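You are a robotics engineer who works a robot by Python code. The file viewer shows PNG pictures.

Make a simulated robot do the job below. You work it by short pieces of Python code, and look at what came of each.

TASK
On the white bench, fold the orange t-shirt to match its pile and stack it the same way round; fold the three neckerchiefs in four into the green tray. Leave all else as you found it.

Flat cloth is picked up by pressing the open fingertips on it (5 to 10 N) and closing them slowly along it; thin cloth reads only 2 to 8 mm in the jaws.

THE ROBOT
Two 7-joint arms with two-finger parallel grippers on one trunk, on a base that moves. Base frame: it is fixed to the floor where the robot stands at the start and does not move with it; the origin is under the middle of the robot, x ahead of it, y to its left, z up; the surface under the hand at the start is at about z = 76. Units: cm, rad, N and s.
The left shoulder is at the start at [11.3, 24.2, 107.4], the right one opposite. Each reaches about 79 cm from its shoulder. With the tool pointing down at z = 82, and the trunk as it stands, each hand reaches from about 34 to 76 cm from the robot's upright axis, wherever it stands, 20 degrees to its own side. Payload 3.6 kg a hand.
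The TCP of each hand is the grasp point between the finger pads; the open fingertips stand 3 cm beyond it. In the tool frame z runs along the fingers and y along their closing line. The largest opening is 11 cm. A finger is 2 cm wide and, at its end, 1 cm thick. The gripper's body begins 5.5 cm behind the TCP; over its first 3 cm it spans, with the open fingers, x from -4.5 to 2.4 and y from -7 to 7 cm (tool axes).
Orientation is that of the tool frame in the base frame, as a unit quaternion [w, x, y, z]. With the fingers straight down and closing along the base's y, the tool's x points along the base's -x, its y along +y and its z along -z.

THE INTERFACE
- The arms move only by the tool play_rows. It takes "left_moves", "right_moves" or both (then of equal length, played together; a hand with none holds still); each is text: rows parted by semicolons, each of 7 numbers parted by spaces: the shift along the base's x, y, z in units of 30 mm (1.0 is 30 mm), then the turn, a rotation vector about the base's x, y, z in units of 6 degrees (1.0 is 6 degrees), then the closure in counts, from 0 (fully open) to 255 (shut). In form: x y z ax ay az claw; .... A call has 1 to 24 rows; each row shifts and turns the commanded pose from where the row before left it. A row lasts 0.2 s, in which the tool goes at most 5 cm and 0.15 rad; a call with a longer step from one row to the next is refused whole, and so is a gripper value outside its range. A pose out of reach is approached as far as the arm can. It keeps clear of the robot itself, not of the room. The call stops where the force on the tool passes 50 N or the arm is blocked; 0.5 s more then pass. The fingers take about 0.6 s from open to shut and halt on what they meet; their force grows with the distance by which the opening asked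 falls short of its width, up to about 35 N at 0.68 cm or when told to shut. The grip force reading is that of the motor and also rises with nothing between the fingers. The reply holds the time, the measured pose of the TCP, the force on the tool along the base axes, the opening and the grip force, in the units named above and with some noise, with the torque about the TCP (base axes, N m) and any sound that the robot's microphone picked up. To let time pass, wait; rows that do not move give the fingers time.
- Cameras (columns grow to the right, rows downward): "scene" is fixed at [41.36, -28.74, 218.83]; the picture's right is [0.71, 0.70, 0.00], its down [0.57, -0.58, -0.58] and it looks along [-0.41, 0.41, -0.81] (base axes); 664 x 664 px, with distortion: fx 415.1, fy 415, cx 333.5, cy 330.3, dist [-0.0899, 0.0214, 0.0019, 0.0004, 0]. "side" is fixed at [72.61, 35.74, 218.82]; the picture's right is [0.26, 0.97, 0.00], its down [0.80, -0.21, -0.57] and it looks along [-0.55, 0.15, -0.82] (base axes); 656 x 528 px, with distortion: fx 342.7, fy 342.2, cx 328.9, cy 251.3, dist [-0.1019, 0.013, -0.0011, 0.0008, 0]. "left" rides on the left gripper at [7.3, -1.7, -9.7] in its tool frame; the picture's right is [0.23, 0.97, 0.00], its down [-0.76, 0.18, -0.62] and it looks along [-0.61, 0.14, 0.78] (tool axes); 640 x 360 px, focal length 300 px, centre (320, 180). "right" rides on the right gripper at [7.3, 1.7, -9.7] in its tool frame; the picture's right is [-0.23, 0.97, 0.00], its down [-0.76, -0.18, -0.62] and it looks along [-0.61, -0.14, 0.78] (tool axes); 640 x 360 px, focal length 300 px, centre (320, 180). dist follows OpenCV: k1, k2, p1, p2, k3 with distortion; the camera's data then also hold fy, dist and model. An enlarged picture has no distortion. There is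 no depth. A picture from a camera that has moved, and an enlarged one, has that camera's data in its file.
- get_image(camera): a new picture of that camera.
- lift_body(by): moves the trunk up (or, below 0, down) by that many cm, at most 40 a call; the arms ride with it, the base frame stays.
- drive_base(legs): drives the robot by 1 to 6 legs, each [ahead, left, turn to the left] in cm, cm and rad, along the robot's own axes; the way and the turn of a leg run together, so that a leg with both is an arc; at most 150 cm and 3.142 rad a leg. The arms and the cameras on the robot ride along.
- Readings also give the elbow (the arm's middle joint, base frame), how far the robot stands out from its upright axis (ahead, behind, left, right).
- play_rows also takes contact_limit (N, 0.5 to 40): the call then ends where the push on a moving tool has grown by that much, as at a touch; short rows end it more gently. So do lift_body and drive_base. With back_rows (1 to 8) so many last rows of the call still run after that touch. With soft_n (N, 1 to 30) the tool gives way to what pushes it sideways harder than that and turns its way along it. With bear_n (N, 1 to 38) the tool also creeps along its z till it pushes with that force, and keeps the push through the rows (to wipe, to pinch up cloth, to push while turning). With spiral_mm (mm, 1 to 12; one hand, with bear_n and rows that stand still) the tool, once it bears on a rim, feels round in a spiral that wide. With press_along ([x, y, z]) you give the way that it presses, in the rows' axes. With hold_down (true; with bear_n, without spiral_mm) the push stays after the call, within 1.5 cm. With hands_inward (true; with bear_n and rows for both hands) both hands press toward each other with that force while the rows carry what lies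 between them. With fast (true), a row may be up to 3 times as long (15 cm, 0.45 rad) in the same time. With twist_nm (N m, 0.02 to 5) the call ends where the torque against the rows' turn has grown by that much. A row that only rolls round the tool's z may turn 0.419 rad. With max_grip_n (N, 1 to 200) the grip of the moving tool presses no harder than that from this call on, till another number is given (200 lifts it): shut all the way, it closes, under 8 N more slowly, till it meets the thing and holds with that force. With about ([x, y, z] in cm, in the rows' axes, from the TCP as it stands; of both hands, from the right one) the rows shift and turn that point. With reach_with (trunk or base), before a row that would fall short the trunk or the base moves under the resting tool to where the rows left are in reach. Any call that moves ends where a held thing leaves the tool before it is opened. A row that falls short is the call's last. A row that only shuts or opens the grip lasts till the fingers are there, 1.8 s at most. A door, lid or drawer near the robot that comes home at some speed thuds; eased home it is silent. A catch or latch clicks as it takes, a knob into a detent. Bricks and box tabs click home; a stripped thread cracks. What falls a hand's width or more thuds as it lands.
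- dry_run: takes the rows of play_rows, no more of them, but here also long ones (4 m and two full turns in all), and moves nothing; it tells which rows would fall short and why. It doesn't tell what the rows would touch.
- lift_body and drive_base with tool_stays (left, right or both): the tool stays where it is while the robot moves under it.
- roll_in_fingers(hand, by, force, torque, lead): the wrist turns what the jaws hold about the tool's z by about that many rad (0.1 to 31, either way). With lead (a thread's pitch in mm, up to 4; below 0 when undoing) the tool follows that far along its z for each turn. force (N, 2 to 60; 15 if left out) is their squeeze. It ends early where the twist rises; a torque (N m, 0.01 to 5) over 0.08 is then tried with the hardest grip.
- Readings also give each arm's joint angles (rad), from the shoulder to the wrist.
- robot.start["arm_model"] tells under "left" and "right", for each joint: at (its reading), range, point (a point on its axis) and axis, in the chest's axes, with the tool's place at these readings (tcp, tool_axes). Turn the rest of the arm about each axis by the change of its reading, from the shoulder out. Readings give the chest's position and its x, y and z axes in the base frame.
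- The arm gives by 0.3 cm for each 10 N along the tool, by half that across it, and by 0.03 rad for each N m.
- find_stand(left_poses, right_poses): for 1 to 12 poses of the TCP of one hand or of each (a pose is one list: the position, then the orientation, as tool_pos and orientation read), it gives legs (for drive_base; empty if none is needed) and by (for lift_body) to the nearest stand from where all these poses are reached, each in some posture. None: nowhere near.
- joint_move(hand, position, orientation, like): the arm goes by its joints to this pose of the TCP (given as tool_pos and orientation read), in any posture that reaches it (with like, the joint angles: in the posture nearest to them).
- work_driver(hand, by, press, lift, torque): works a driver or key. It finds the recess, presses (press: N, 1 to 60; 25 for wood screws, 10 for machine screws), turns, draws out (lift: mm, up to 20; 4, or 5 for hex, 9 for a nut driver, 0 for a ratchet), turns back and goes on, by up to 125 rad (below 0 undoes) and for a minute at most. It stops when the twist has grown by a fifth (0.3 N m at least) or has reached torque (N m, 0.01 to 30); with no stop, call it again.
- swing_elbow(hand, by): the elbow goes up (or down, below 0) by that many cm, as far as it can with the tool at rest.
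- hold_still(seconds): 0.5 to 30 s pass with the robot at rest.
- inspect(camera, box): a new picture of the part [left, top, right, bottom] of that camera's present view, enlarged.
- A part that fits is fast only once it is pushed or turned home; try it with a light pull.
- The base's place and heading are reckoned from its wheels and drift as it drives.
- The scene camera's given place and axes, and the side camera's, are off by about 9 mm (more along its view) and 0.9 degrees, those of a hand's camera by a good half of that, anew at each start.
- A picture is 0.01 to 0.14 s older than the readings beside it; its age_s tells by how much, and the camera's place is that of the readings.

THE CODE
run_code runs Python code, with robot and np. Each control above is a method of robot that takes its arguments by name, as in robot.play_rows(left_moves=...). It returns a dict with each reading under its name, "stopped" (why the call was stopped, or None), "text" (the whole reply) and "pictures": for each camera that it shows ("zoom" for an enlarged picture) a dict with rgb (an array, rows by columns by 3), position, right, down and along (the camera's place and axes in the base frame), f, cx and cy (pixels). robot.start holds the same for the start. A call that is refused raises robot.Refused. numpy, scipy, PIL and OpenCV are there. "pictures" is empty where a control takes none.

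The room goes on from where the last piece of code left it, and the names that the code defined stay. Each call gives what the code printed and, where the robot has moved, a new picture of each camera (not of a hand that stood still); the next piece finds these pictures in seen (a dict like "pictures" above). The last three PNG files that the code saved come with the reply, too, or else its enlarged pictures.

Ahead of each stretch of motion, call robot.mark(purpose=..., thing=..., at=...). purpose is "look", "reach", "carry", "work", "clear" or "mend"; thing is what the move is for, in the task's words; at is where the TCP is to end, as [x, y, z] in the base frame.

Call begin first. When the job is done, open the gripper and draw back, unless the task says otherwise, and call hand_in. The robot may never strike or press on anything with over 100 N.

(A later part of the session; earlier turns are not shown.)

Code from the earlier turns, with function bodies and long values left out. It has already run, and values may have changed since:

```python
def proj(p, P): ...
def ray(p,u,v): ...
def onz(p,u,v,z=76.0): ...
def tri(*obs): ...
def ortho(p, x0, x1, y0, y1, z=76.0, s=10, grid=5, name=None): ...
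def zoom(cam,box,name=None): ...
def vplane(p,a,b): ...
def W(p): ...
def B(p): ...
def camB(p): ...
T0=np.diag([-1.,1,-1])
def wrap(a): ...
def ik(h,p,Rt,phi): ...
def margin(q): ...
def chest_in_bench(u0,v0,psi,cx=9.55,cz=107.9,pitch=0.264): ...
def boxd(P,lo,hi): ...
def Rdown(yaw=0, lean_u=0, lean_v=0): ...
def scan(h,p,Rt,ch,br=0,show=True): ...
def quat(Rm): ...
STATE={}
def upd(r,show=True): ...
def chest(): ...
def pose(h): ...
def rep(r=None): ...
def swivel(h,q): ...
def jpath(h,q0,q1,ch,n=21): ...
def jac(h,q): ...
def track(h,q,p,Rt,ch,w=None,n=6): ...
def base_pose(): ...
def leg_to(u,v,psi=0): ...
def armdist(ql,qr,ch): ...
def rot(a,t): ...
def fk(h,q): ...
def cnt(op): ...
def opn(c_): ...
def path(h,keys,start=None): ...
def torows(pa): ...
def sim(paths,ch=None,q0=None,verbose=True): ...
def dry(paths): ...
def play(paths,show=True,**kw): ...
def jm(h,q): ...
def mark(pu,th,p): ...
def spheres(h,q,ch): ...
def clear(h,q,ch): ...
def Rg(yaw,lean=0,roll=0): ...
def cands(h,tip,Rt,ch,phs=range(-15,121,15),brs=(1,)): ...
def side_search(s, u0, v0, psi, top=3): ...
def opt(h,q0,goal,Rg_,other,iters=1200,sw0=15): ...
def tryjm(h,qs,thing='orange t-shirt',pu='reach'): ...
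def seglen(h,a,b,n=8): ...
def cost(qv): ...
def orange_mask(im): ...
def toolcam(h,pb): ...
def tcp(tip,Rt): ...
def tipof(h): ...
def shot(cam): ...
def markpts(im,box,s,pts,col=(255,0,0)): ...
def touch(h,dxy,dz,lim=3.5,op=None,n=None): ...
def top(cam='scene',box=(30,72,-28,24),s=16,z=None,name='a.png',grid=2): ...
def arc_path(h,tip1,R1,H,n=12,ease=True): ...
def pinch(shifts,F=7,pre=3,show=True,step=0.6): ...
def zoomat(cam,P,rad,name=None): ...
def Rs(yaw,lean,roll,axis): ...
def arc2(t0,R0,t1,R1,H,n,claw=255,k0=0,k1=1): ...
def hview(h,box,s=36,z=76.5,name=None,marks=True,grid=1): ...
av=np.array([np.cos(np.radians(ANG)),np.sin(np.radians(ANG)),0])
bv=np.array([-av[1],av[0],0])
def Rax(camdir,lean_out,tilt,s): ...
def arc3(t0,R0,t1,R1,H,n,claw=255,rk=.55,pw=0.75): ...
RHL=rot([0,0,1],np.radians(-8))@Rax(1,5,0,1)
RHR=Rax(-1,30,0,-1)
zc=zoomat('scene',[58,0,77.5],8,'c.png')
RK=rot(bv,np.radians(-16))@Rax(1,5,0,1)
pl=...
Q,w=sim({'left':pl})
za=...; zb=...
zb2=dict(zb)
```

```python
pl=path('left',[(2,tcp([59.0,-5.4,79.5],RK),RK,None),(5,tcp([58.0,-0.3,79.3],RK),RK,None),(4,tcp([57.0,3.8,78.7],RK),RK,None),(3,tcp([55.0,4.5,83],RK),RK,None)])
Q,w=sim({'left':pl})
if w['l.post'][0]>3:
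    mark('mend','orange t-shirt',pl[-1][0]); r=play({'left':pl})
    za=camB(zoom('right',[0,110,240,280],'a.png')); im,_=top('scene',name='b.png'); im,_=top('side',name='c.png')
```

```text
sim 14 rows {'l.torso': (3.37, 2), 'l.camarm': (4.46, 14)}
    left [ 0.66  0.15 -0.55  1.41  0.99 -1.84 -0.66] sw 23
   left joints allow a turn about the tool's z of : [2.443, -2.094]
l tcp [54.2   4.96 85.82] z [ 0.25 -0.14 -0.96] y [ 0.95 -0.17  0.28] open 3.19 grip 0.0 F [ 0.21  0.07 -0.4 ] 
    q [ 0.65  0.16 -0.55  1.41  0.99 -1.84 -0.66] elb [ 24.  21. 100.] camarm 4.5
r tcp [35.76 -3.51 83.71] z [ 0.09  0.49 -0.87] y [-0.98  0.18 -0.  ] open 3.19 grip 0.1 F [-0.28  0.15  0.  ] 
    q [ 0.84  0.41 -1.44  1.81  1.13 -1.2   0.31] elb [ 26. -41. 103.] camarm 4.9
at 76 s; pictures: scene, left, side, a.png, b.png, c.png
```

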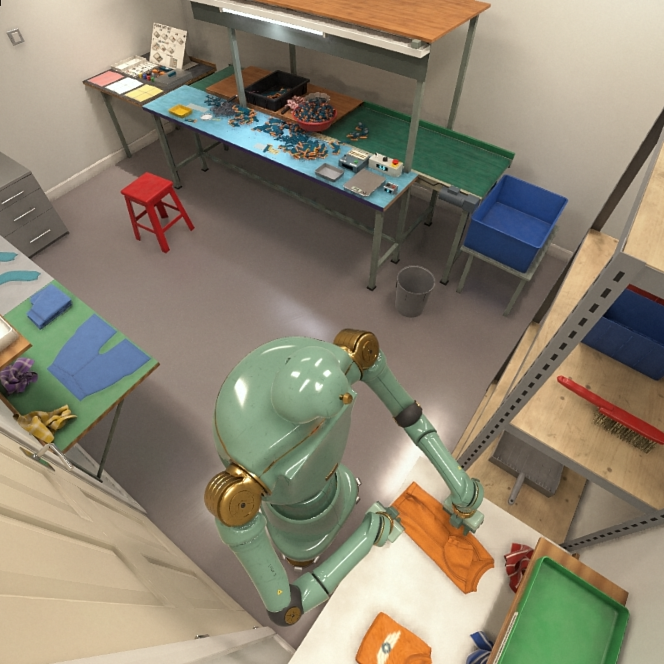

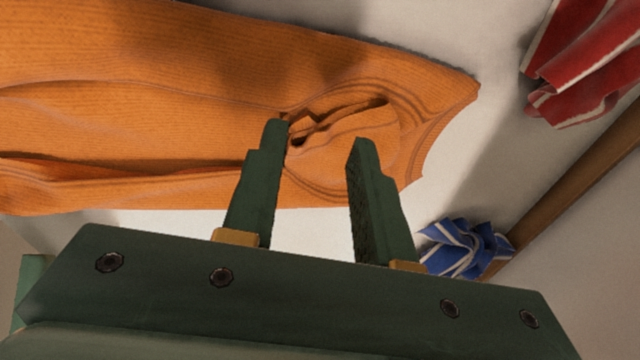

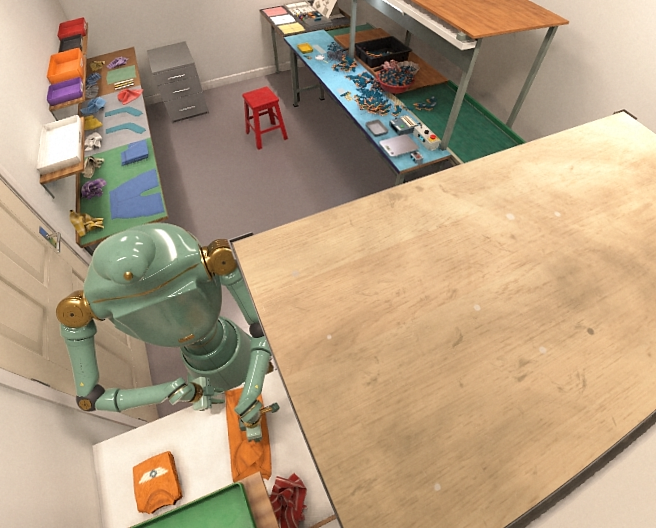

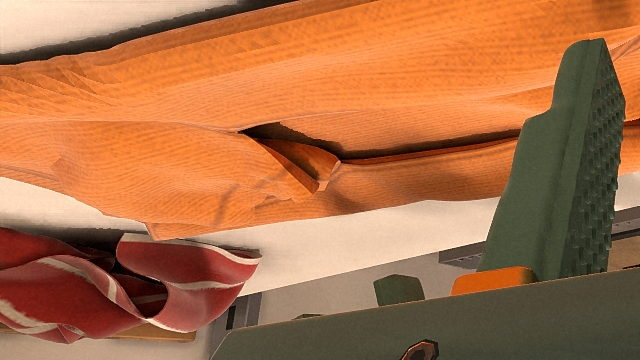

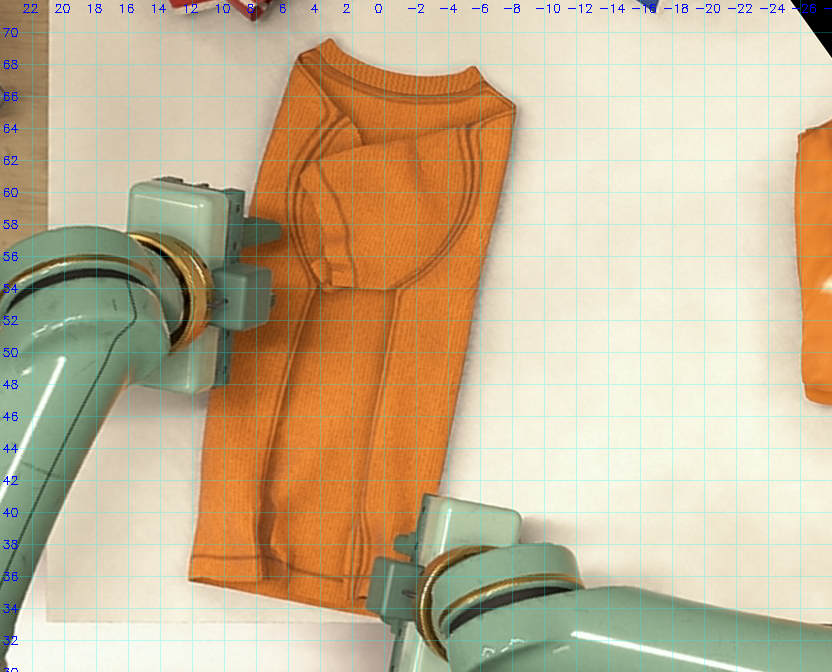

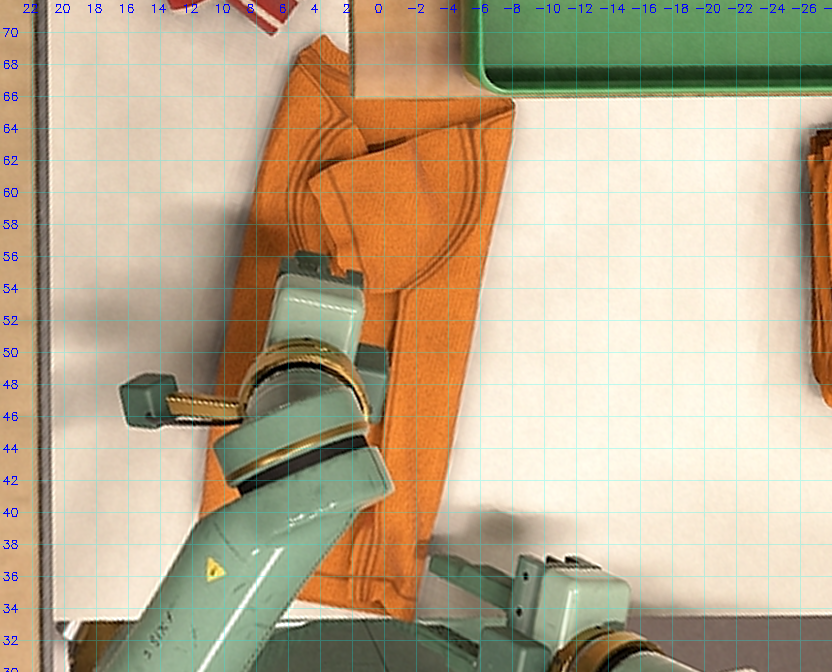

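```python
RT=rot(bv,np.radians(-8))@RHL
pl=path('left',[(5,tcp([42,7.3,81],RT),RT,None),(4,tcp([38.0,7.8,77.5],RHL),RHL,None)])
pr=path('right',[(5,None,None,None),(4,tcp([36.3,0.0,77.8],RHR),RHR,None)])
Q,w=sim({'left':pl,'right':pr}); t=dry({'left':pl,'right':pr})
if 'every row' in t and w['arms'][0]>2.5:
    mark('reach','orange t-shirt',pr[-1][0]); r=play({'left':pl,'right':pr})
    zoom('left',[200,20,440,200],'a.png'); zoom('right',[200,20,440,200],'b.png'); print(tipof('left'),tipof('right'))
```

```text
sim 9 rows {'l.post': (3.61, 4), 'l.camarm': (3.64, 8), 'r.camarm': (4.89, 1), 'arms': (4.76, 9)}
    left [ 0.32  0.3  -0.57  1.78  1.25 -2.2  -0.49] sw 24
    right [ 0.8   0.32 -1.45  1.66  1.07 -1.12  0.24] sw 51
dry: every row is in reach
   left joints allow a turn about the tool's z of : [2.618, -1.92]
   right joints allow a turn about the tool's z of : [3.142, -4.538]
l tcp [38.06  8.03 80.52] z [-0.03 -0.08 -1.  ] y [ 0.95 -0.32  0.  ] open 3.19 grip 0.0 F [0. 0. 0.] 
    q [ 0.3   0.29 -0.55  1.78  1.23 -2.22 -0.49] elb [14. 25. 96.] camarm 3.7
r tcp [35.99 -1.47 80.38] z [ 0.09  0.49 -0.87] y [-0.98  0.18 -0.  ] open 3.19 grip 0.1 F [0.15 0.28 0.1 ] 
    q [ 0.8   0.32 -1.45  1.67  1.07 -1.12  0.24] elb [ 26. -38. 102.] camarm 5.2
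[37.98  7.8  77.53] [36.27  0.   77.78]
at 79 s; pictures: scene, right, left, side, a.png, b.png
```

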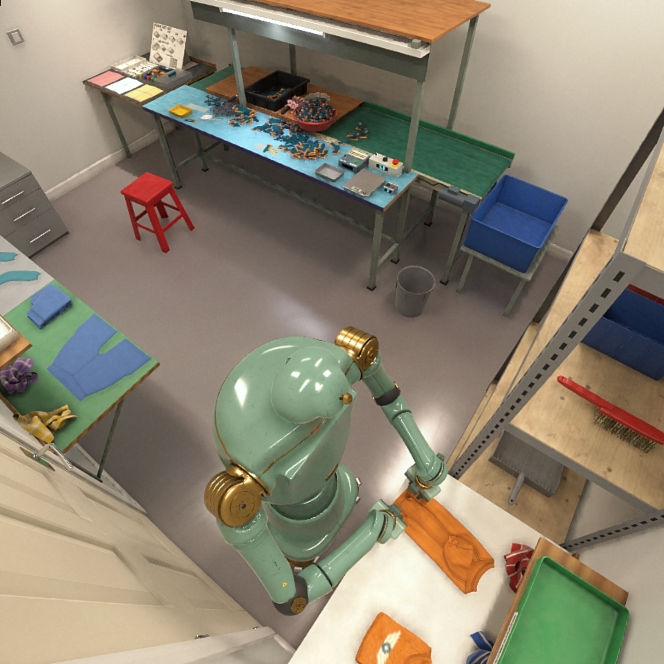

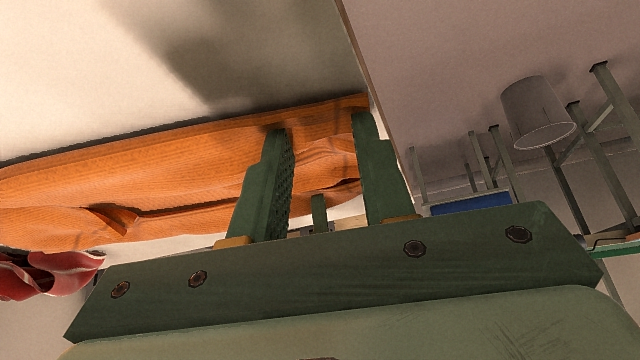

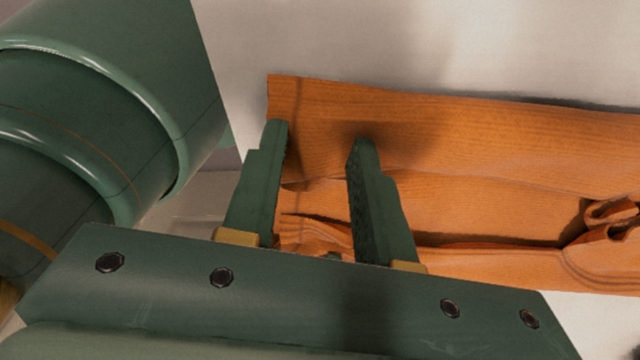

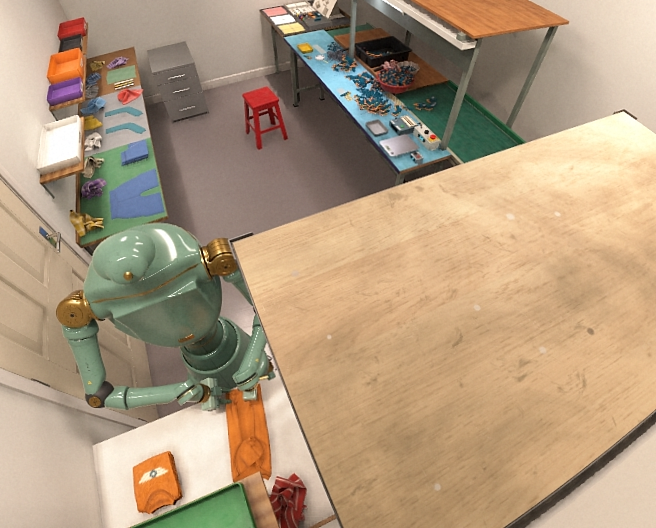

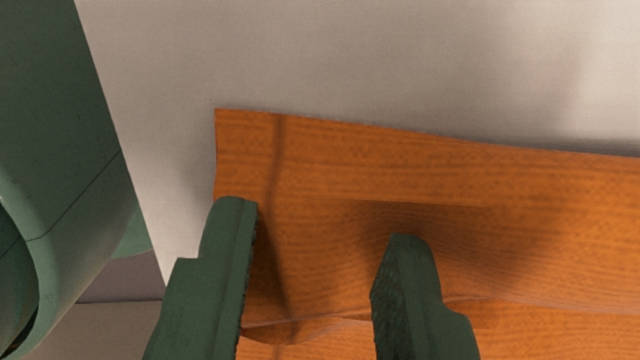

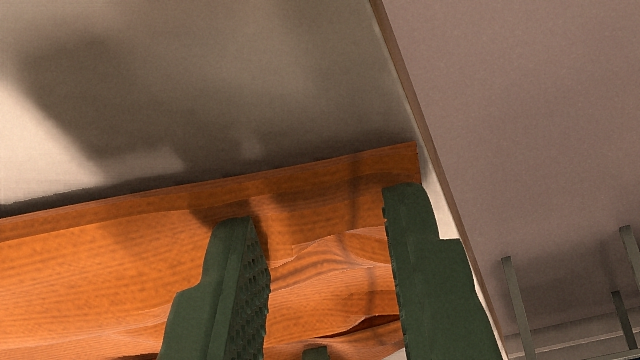

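```python
mark('work','orange t-shirt',pose('right')[0]+1.3*av); r=pinch({'left':av,'right':av},pre=6); print(tipof('left'),tipof('right'))
zoom('left',[200,20,440,200],'a.png'); zoom('right',[200,20,440,200],'b.png'); im,_=top('side',name='c.png')
```

```text
left_mean force : [-1.05, 0.06, 7.01]
   right_mean force : [-1.08, 0.47, 7.32]
   left joints allow a turn about the tool's z of : [2.618, -1.92]
   right joints allow a turn about the tool's z of : [3.316, -4.538]
l tcp [39.34  7.81 79.74] z [-0.02 -0.08 -1.  ] y [ 0.95 -0.32  0.  ] open 0.43 grip 35.5 F [-1.38  0.22  9.9 ] 
    q [ 0.34  0.27 -0.56  1.71  1.2  -2.16 -0.55] elb [15. 24. 96.] camarm 3.9
r tcp [37.17 -1.71 79.85] z [ 0.09  0.5  -0.86] y [-0.98  0.18 -0.  ] open 0.49 grip 7.2 F [-0.41  0.57  5.  ] 
    q [ 0.81  0.32 -1.45  1.62  1.09 -1.07  0.18] elb [ 26. -38. 102.] camarm 5.3
[39.27  7.57 76.75] [37.45 -0.21 77.27]
at 88 s; pictures: scene, right, left, side, a.png, b.png, c.png
```

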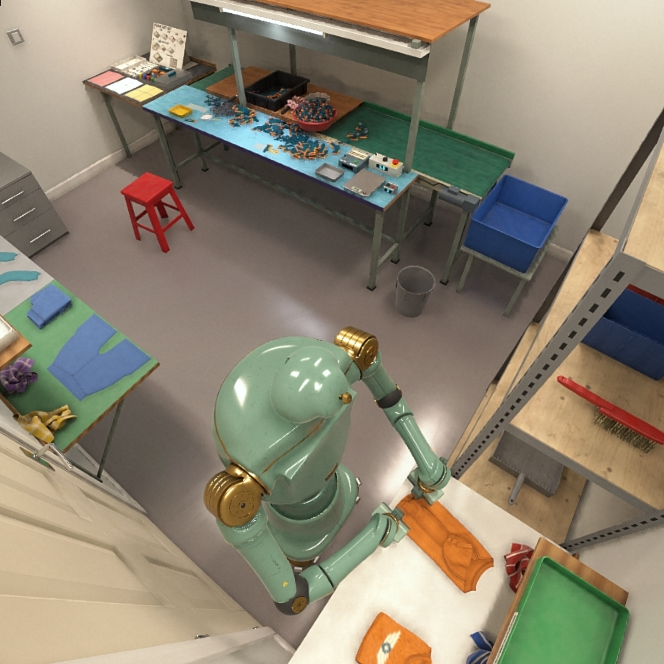

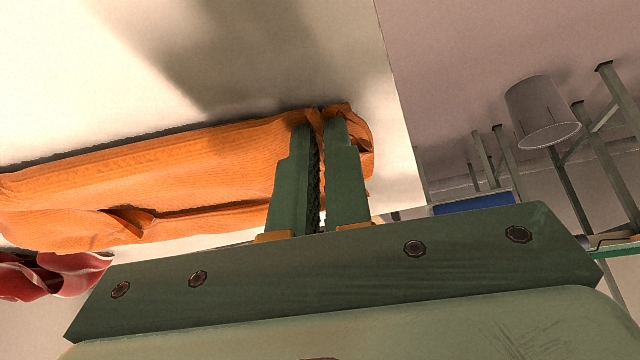

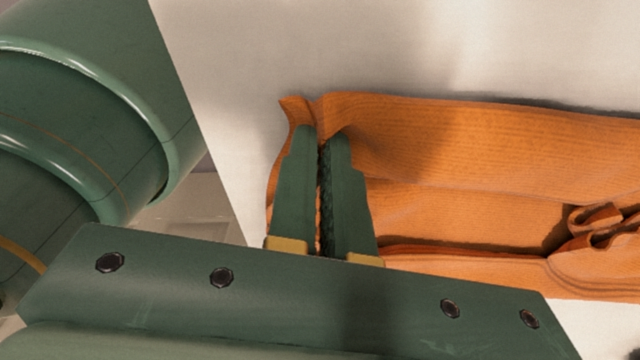

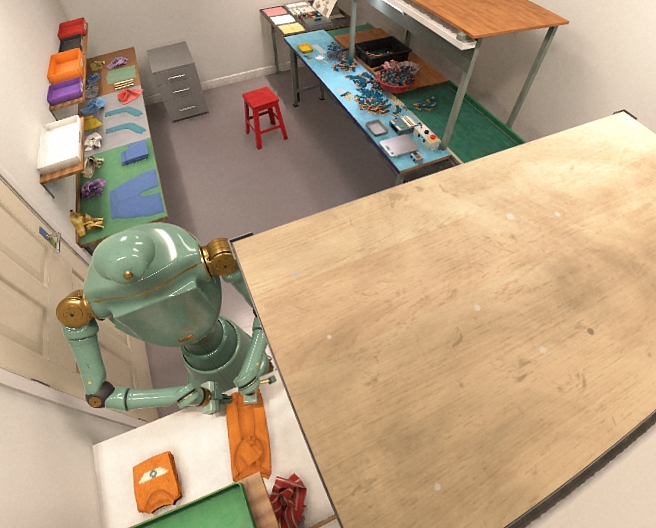

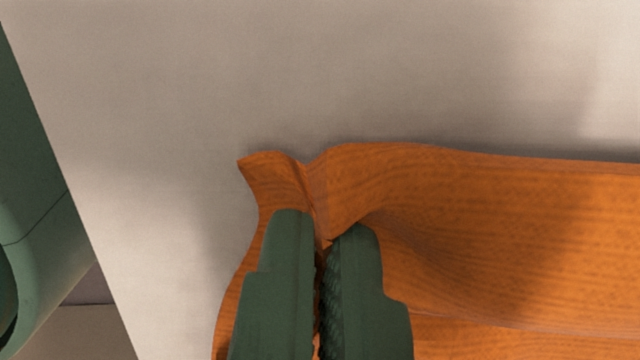

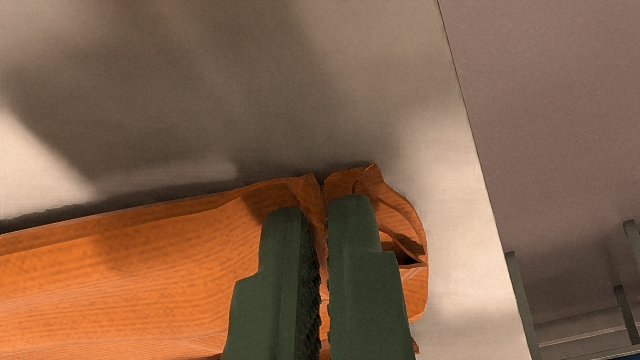

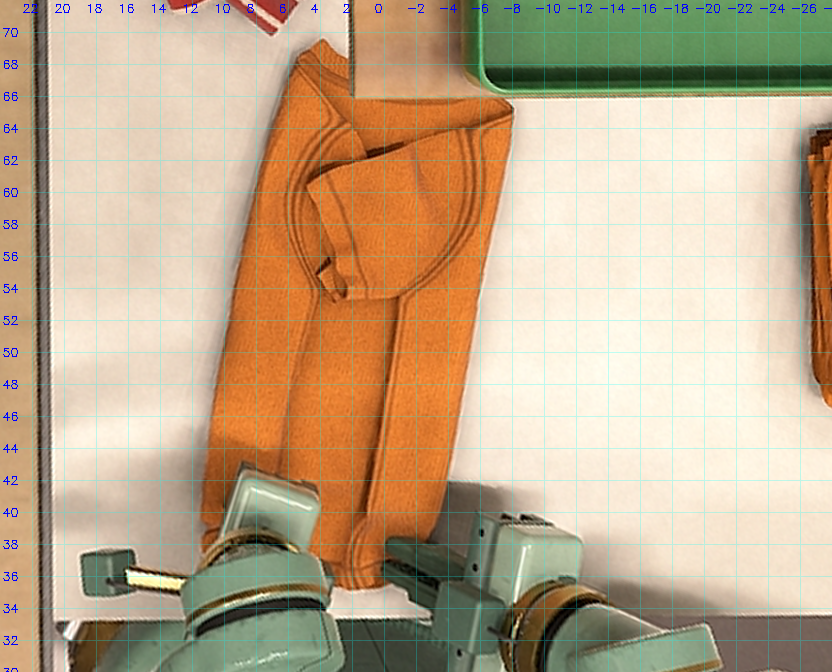

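```python
ad=np.array([np.cos(np.radians(-11.3)),np.sin(np.radians(-11.3)),0])
tl=tipof('left'); tr=tipof('right'); e1=tl+25.4*ad; e1[2]=79.0; e2=tr+25.4*ad; e2[2]=79.4
RHL1=rot(bv,np.radians(-30))@Rax(1,6,0,1)@np.eye(3); RHL1=rot(bv,np.radians(-30))@rot([0,0,1],np.radians(-5))@Rax(1,6,0,1); RHR1=rot(bv,np.radians(-30))@RHR
pL=arc3(tl,pose('left')[1],e1,RHL1,11.6,22,rk=.5,pw=.85); pR=arc3(tr,pose('right')[1],e2,RHR1,11.6,22,rk=.5,pw=.85)
Q,w=sim({'left':pL,'right':pR}); t=dry({'left':pL,'right':pR})
if 'every row' in t and w['arms'][0]>2.5 and w['l.post'][0]>2.5:
    mark('work','orange t-shirt',pR[-1][0]); r=play({'left':pL,'right':pR})
    im,_=top('scene',name='a.png'); im,_=top('side',name='b.png')
```

```text
sim 22 rows {'l.post': (3.78, 9), 'l.camarm': (3.79, 5), 'r.camarm': (4.36, 8), 'arms': (4.85, 1)}
    left [ 0.81  0.06 -0.63  0.91  0.73 -1.15 -1.11] sw 26
    right [ 1.04  0.14 -1.43  0.93  0.98 -0.62 -0.39] sw 67
dry: every row is in reach
   left joints allow a turn about the tool's z of : [2.094, -3.316]
   right joints allow a turn about the tool's z of : [4.014, -4.014]
l tcp [62.75  3.15 81.34] z [ 0.46 -0.19 -0.87] y [ 0.83 -0.24  0.5 ] open 0.4 grip 34.7 F [0.61 0.   0.6 ] 
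    q [ 0.81  0.07 -0.66  0.92  0.74 -1.14 -1.1 ] elb [ 28.  18. 103.] post 5.5
r tcp [60.93 -6.49 81.41] z [ 0.52  0.41 -0.75] y [-0.85  0.16 -0.5 ] open 0.41 grip 3.6 F [0.15 0.28 0.5 ] 
    q [ 1.03  0.14 -1.42  0.92  0.98 -0.62 -0.4 ] elb [ 31. -32. 107.] table 6.0
at 94 s; pictures: scene, right, left, side, a.png, b.png
```

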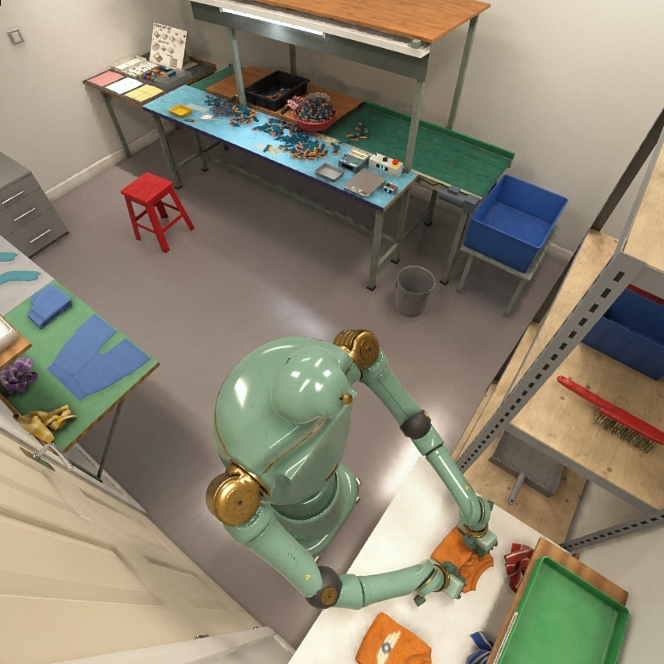

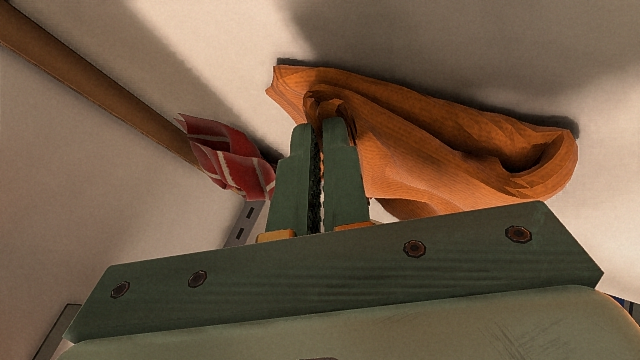

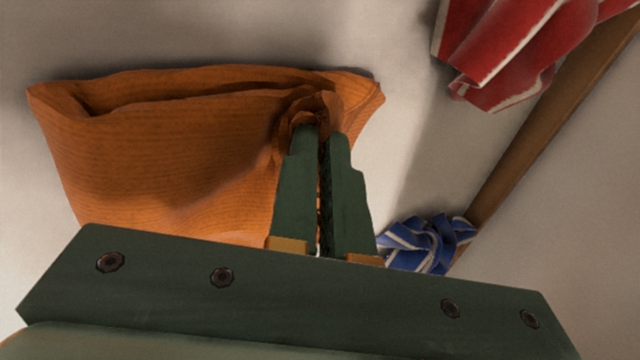

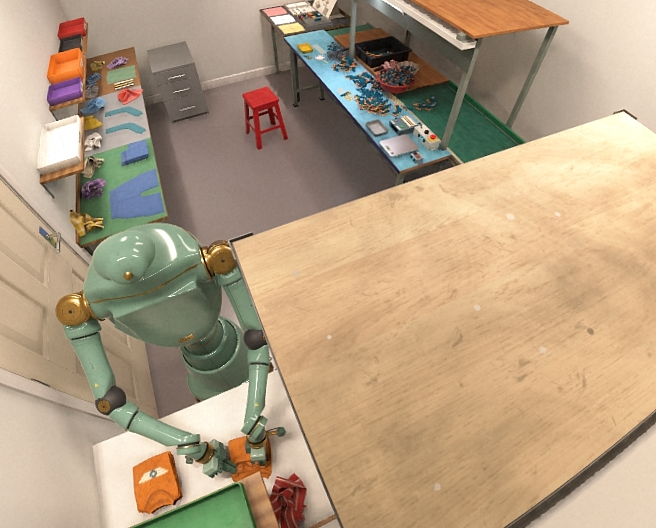

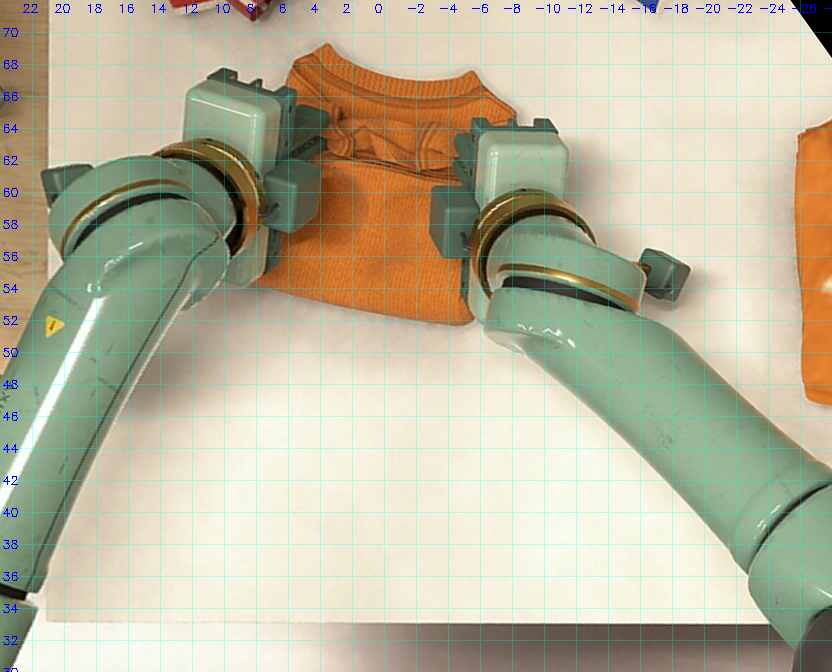

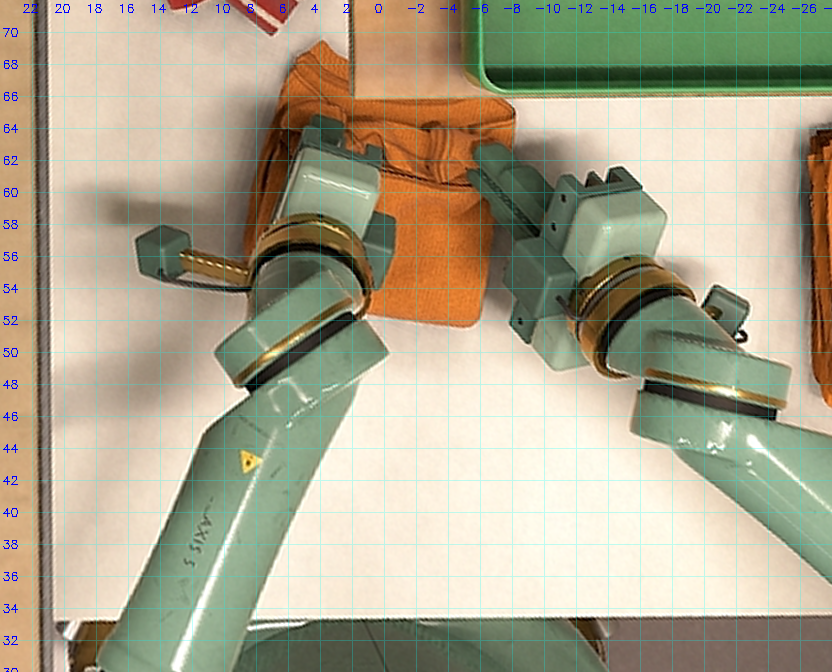

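```python
tl=tipof('left'); tr=tipof('right'); RL_=pose('left')[1]; RR_=pose('right')[1]; RLb=rot(bv,np.radians(-9))@RL_; RRb=rot(bv,np.radians(-7))@RR_
def rk(h,t,R0,Rb,out):
    pa=path(h,[(2,tcp(t+.4*ad+[0,0,1.15],R0),R0,None),(5,tcp(t+4.6*ad+[0,0,1.15],Rb),Rb,None),(3,tcp(t+3.6*ad+[0,out*.4,5.5],Rb),Rb,None),(4,tcp(t-4*ad+[0,out,8.5],Rb),Rb,None)])
    return [(a,b,255 if i<1 else cnt(2.0)) for i,(a,b,_) in enumerate(pa)]
pl=rk('left',tl,RL_,RLb,1.0); pr=rk('right',tr,RR_,RRb,-3)
Q,w=sim({'left':pl,'right':pr}); t=dry({'left':pl,'right':pr})
if 'every row' in t and w['arms'][0]>2.5 and w['l.post'][0]>2.5 and w['l.shelf'][0]>2:
    mark('clear','orange t-shirt',pr[-1][0]); r=play({'left':pl,'right':pr})
    im,_=top('scene',name='a.png'); im,_=top('side',name='b.png')
```

```text
sim 14 rows {'l.post': (4.52, 11), 'arms': (4.82, 5)}
    left [ 0.62  0.25 -0.6   1.54  0.73 -1.39 -0.89] sw 28
    right [ 1.    0.39 -1.33  1.52  0.72 -0.95 -0.01] sw 63
dry: every row is in reach
   left joints allow a turn about the tool's z of : [3.491, -1.745]
   right joints allow a turn about the tool's z of : [3.142, -4.363]
l tcp [58.57  5.08 89.58] z [ 0.59 -0.21 -0.78] y [ 0.74 -0.23  0.63] open 2.0 grip 0.0 F [ 0.39 -0.06 -0.8 ] 
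    q [ 0.61  0.24 -0.58  1.54  0.72 -1.4  -0.9 ] elb [23. 23. 99.] post 5.5
r tcp [56.76 -8.69 89.69] z [ 0.6   0.39 -0.7 ] y [-0.79  0.14 -0.6 ] open 2.02 grip 0.1 F [-0.23  0.44 -0.1 ] 
    q [ 1.01  0.4  -1.34  1.52  0.73 -0.96 -0.01] elb [ 30. -40. 107.] camarm 5.8
at 101 s; pictures: scene, right, left, side, a.png, b.png
```

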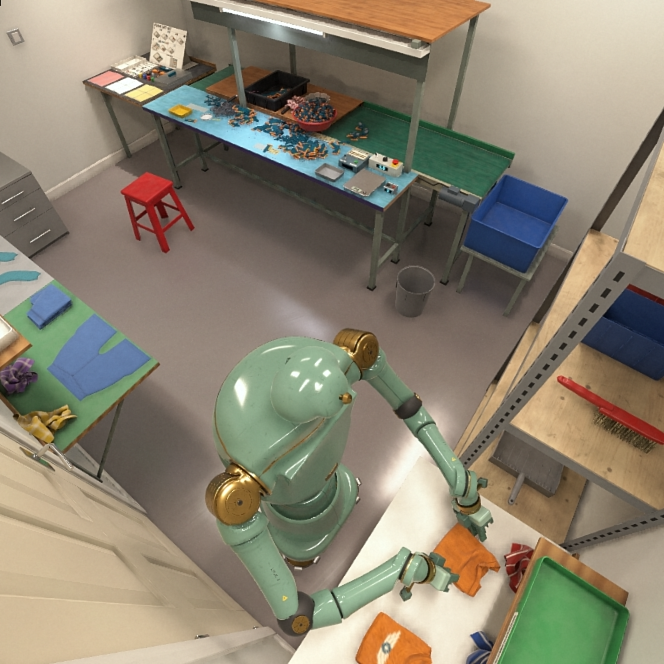

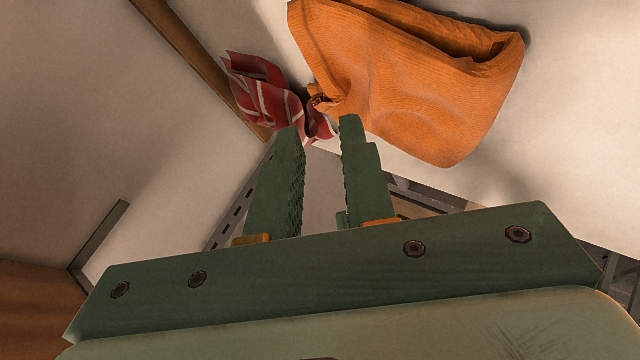

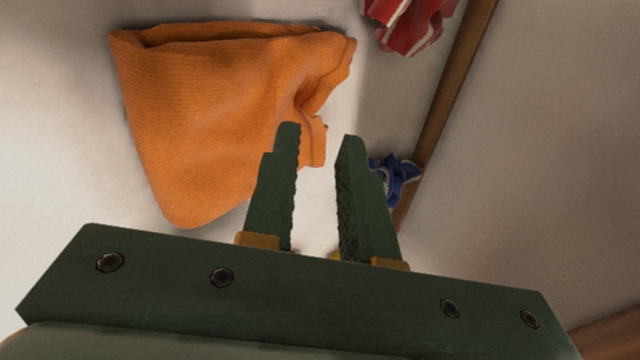

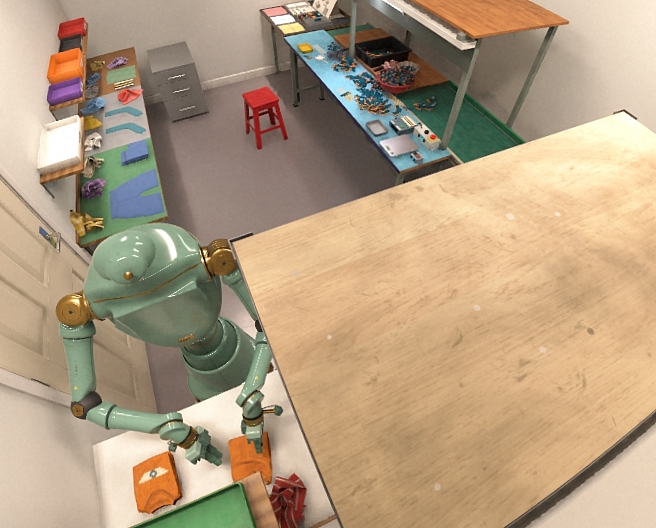

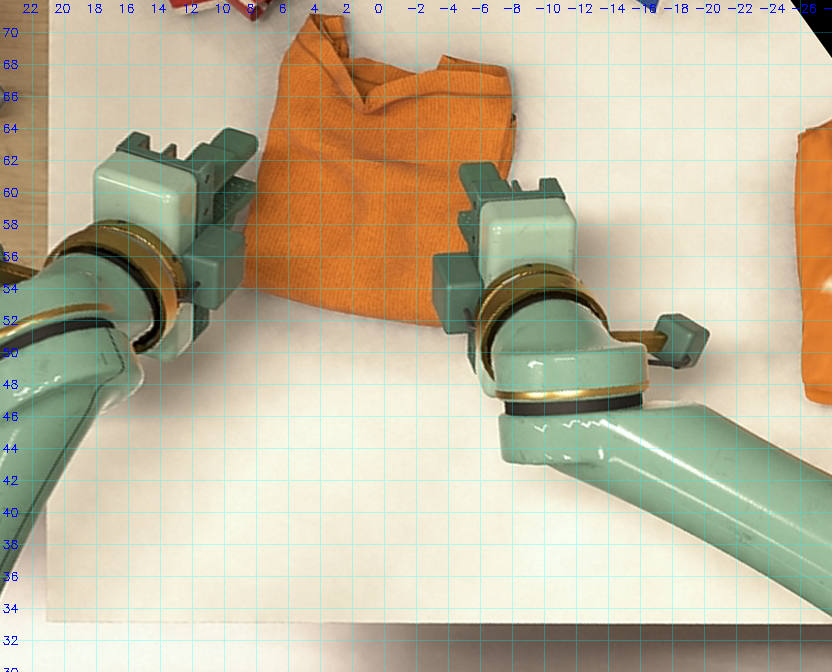

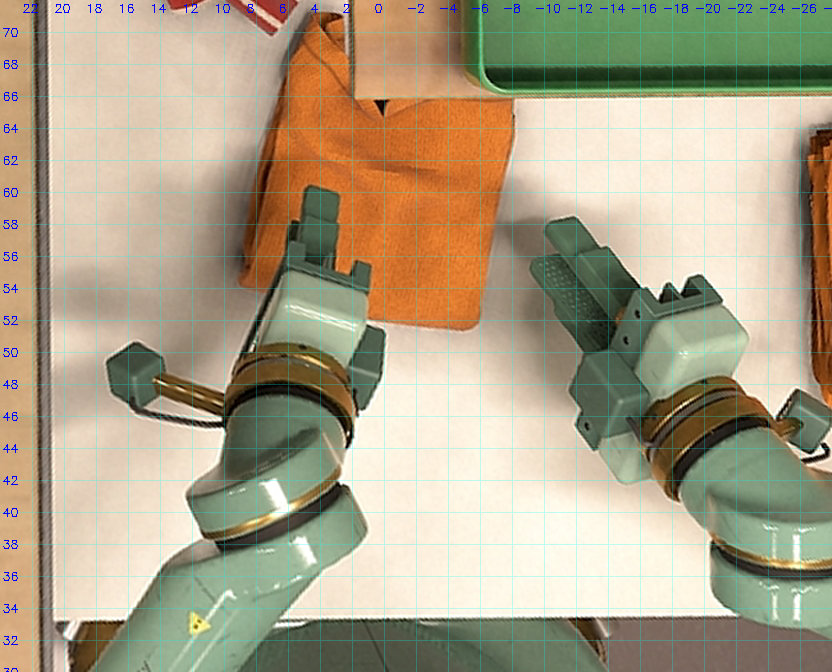

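```python
def Rc(yaw_axis,cam,tilt,lean=0):
    """closing along direction yaw_axis(deg); cam=+1 camera left, -1 right; tilt fingers forward; lean: fingers toward left"""
    a_=np.array([np.cos(np.radians(yaw_axis)),np.sin(np.radians(yaw_axis)),0]); b_=np.array([-a_[1],a_[0],0])
    return rot(b_,np.radians(-tilt))@rot(a_,np.radians(lean))@rot([0,0,1],np.radians(yaw_axis-90*cam))@T0
def Ry(yaw,tilt,tdir=0):
    b_=np.array([-np.sin(np.radians(tdir)),np.cos(np.radians(tdir)),0]); return rot(b_,np.radians(-tilt))@rot([0,0,1],np.radians(yaw))@T0
ch=chest(); c,A=ch
qLp=ik('left',A.T@(np.array([33,16,93])-c),A.T@Rg(165,25),np.radians(15))[1]; print(qLp,clear('left',qLp,ch))
gt=np.array([53.6,1.3,78.2])
for tilt,ph in((40,55),(40,70),(30,70),(45,80)):
    RG=Rc(-10.5,1,tilt); so=ik('right',A.T@(tcp(gt,RG)-c),A.T@RG,np.radians(ph))
    print(tilt,ph,so[1],{k:round(float(v),1) for k,v in clear('right',so[1],ch).items() if v<8},armdist(qLp,so[1],ch))
    if margin(so[1])<0.03: continue
    st_=(tcp(gt,RG),RG,255)
    ks=[(4,tcp([55,1,85],RG),RG,None),(5,tcp([57,-1,96],Ry(245,30)),Ry(245,30),None),(7,tcp([55,-8,98],Ry(195,25)),Ry(195,25),None),(7,tcp([57,-18,99.5],Ry(140,28)),Ry(140,28),None),(7,tcp([63,-31,99.5],Ry(95,38)),Ry(95,38),None),(3,tcp([65,-33.3,98.5],Ry(90,42)),Ry(90,42),None),(4,tcp([60,-33.3,93],Ry(90,48)),Ry(90,48),None),(6,tcp([50,-33.3,83],Ry(90,55)),Ry(90,55),None)]
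    pr=path('right',ks,start=st_); sim({'right':pr},ch,{'left':qLp,'right':so[1]})
```

```text
[-0.12  0.23 -0.07  2.51  1.09 -2.29 -2.29] {'post': np.float64(7.875406209695082), 'rackshelf': np.float64(16.121434970390343), 'wall': np.float64(65.49443426684965), 'shelf': np.float64(31.611038949071077), 'table': np.float64(21.12478339110301), 'torso': np.float64(6.448297143116448), 'camarm': np.float64(8.226880418229094)}
40 55 [ 0.96 -0.24 -1.59  0.87  0.61 -1.46 -2.64] {'table': 4.6, 'torso': 1.0} 6.9456316671438225
sim 43 rows {'r.shelf': (4.36, 33), 'r.torso': (1.48, 1), 'r.camarm': (4.69, 30)}
    right [-0.04  0.42 -0.26  1.92  0.16 -0.91 -0.78] sw 33
40 70 [ 1.07 -0.25 -1.8   0.87  0.79 -1.42 -2.54] {'table': 4.6, 'torso': 1.6} 6.944469385867987
sim 43 rows {'r.wall': (-3.08, 42), 'r.shelf': (4.36, 33), 'r.torso': (2.13, 1), 'r.camarm': (4.16, 30)}
    right [ 0.31  0.86 -0.9   1.92  0.04 -1.03  0.01] sw 71
30 70 [ 1.11 -0.25 -1.74  0.82  0.99 -1.37 -2.73] {'table': 6.3, 'torso': 2.0} 9.15376683211801
sim 43 rows {'r.wall': (-3.86, 42), 'r.shelf': (4.36, 33), 'r.torso': (2.49, 1), 'r.camarm': (4.23, 30)}
    right [ 0.41  0.9  -1.03  1.92  0.03 -1.05  0.12] sw 77
45 80 [ 1.12 -0.29 -1.98  0.86  0.82 -1.41 -2.4 ] {'table': 3.7, 'torso': 1.4} 6.305202986353332
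sim 43 rows {'r.wall': (-4.6, 42), 'r.shelf': (4.36, 33), 'r.torso': (1.95, 1), 'r.camarm': (4.38, 30), 'r.jl': (0.13, 1)}
    right [ 0.57  0.95 -1.24  1.92  0.03 -1.09  0.26] sw 85
at 101 s; pictures: none, as the robot has not moved
```

```python
RP=Rg(175,22)
pl=path('left',[(6,tcp([48,7,88],Ry(225,28)),Ry(225,28),3.0),(7,tcp([36,14,87],RP),RP,4.0)])
Q,w=sim({'left':pl}); t=dry({'left':pl})
RG=Rc(-10.5,1,40); hov=np.array([49.5,1.8,83.5])
qh=ik('right',A.T@(tcp(hov,RG)-c),A.T@RG,np.radians(52))[1]; q0=np.array(STATE['right_joint angles'])
print(qh,jpath('right',q0,qh,ch),[round(armdist(Q['left'],q0+(qh-q0)*k,ch),1) for k in np.linspace(0,1,6)])
```

```text
sim 13 rows {}
    left [ 0.35  0.84 -0.82  2.36  1.05 -1.9  -1.55] sw 57
dry: every row is in reach
[ 0.98 -0.14 -1.56  1.24  0.77 -1.83 -2.46] (np.float64(2.5), np.float64(84.8), {'post': 9.1, 'rackshelf': 24.3, 'wall': 9.8, 'shelf': 12.4, 'table': 9.8, 'torso': 2.7, 'camarm': 5.6}) [np.float64(21.8), np.float64(17.6), np.float64(13.1), np.float64(8.5), np.float64(4.0), np.float64(-0.3)]
at 101 s; pictures: scene, side
```

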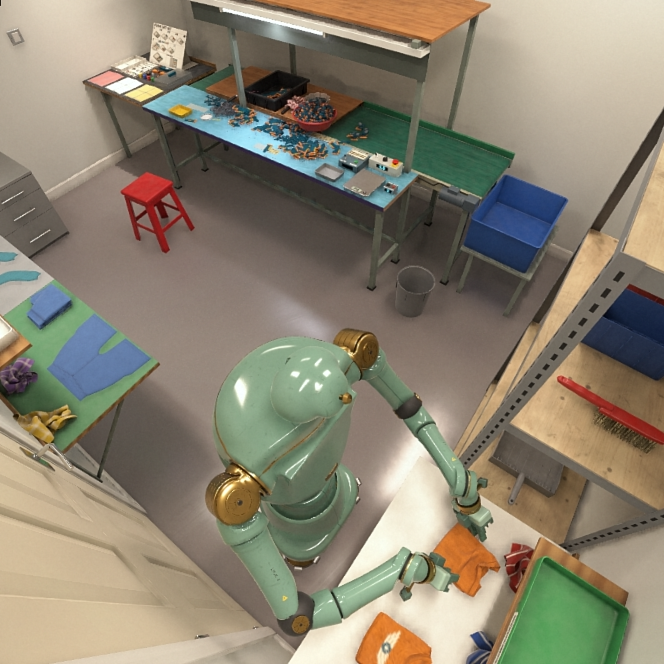

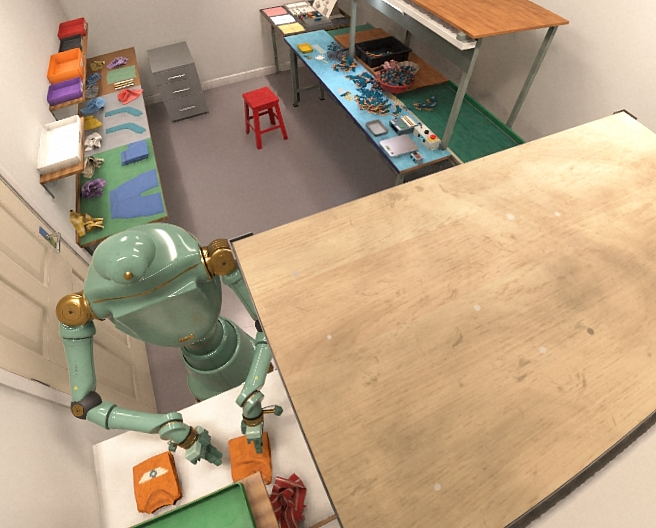

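```python
RP=Rg(172,18)
pl=path('left',[(6,tcp([46,8,88],Ry(225,26)),Ry(225,26),3.0),(5,tcp([36,13,87],Rg(190,20)),Rg(190,20),4.0),(3,tcp([33.5,21,86],RP),RP,4.0)])
Q,w=sim({'left':pl}); t=dry({'left':pl})
hov=np.array([51.3,1.7,82.6]); qh=ik('right',A.T@(tcp(hov,RG)-c),A.T@RG,np.radians(52))[1]
ads=[round(armdist(Q['left'],q0+(qh-q0)*k,ch),1) for k in np.linspace(0,1,6)]; print(qh,jpath('right',q0,qh,ch),ads)
if 'every row' in t and min(ads)>4 and w['l.post'][0]>3:
    mark('clear','orange t-shirt',pl[-1][0]); r=play({'left':pl})
    r=tryjm('right',[qh])
    hview('right',(46,72,-12,12),s=28,name='a.png',z=77.8)
```

```text
sim 14 rows {'l.post': (4.79, 2), 'l.camarm': (4.99, 6), 'l.jl': (0.13, 13)}
    left [ 0.17  1.11 -0.66  2.37  1.09 -1.6  -1.8 ] sw 80
dry: every row is in reach
[ 0.98 -0.17 -1.54  1.14  0.71 -1.73 -2.54] (np.float64(2.4), np.float64(84.2), {'post': 9.2, 'rackshelf': 24.5, 'wall': 9.8, 'shelf': 12.4, 'table': 8.9, 'torso': 2.4, 'camarm': 5.6}) [np.float64(28.6), np.float64(25.1), np.float64(20.7), np.float64(16.3), np.float64(11.8), np.float64(7.4)]
   left joints allow a turn about the tool's z of : [1.222, -5.236]
l tcp [32.53 21.09 88.85] z [ 0.31 -0.04 -0.95] y [-0.14 -0.99  0.  ] open 4.1 grip 0.1 F [ 0.62  0.1  -0.2 ] 
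    q [ 0.16  1.11 -0.65  2.37  1.09 -1.6  -1.8 ] elb [  9.  44. 109.] post 5.2
r tcp [56.79 -8.66 89.66] z [ 0.6   0.39 -0.7 ] y [-0.79  0.14 -0.6 ] open 2.02 grip 0.1 F [0.23 0.17 0.4 ] 
    q [ 1.01  0.39 -1.34  1.51  0.73 -0.95 -0.02] elb [ 30. -40. 107.] camarm 5.8
l tcp [32.53 21.07 88.84] z [ 0.31 -0.04 -0.95] y [-0.14 -0.99 -0.  ] open 4.1 grip 0.1 F [ 0.51  0.02 -0.1 ] 
    q [ 0.17  1.1  -0.65  2.37  1.09 -1.61 -1.79] elb [  9.  45. 109.] post 5.2
r tcp [49.45  2.06 85.09] z [ 0.63 -0.12 -0.77] y [ 0.75 -0.13  0.64] open 2.02 grip 0.0 F [0.33 0.15 0.  ] 
    q [ 0.98 -0.17 -1.54  1.15  0.72 -1.74 -2.55] elb [ 29. -23. 106.] torso 2.4
accepted [ 0.98 -0.17 -1.54  1.14  0.71 -1.73 -2.54] 107.4
at 107 s; pictures: scene, right, left, side, a.png
```

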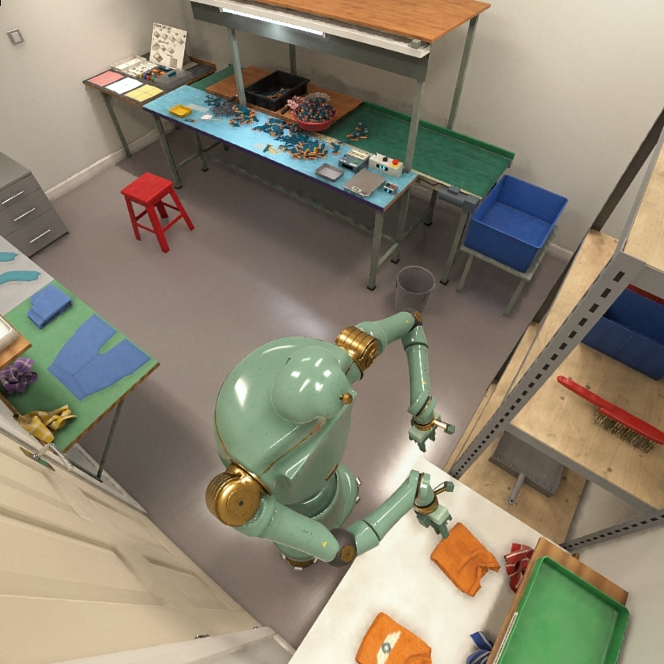

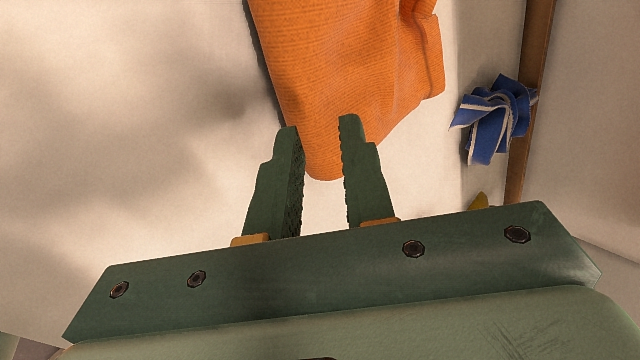

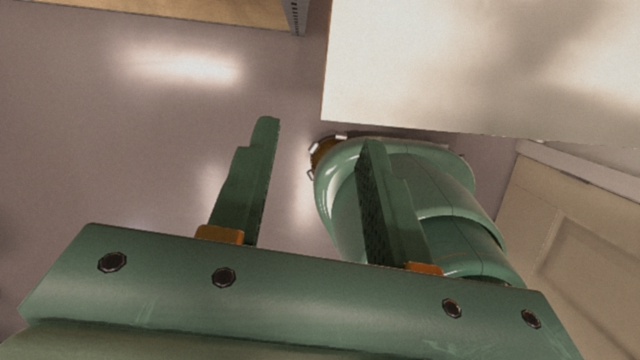

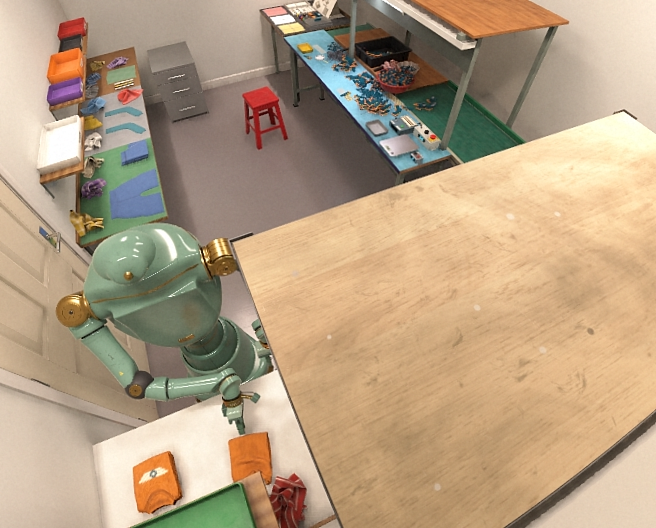

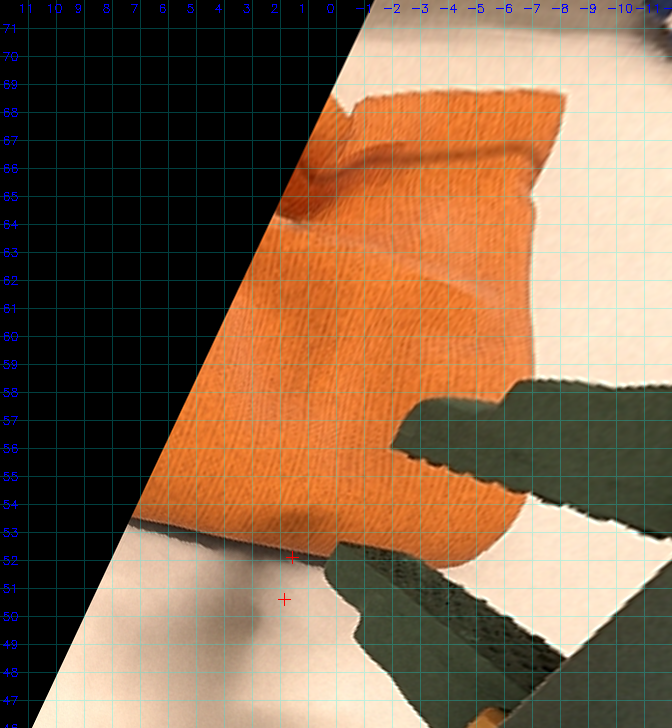

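```python
bx=(46,74,-12,14); im,zs_=top('scene',box=bx,s=26,z=77.8,name='a.png'); im,zd_=top('side',box=bx,s=26,z=77.8,name='b.png'); zr_=camB(zoom('right',[220,0,480,200],'c.png'))
```

```text
at 107 s; pictures: a.png, b.png, c.png
```

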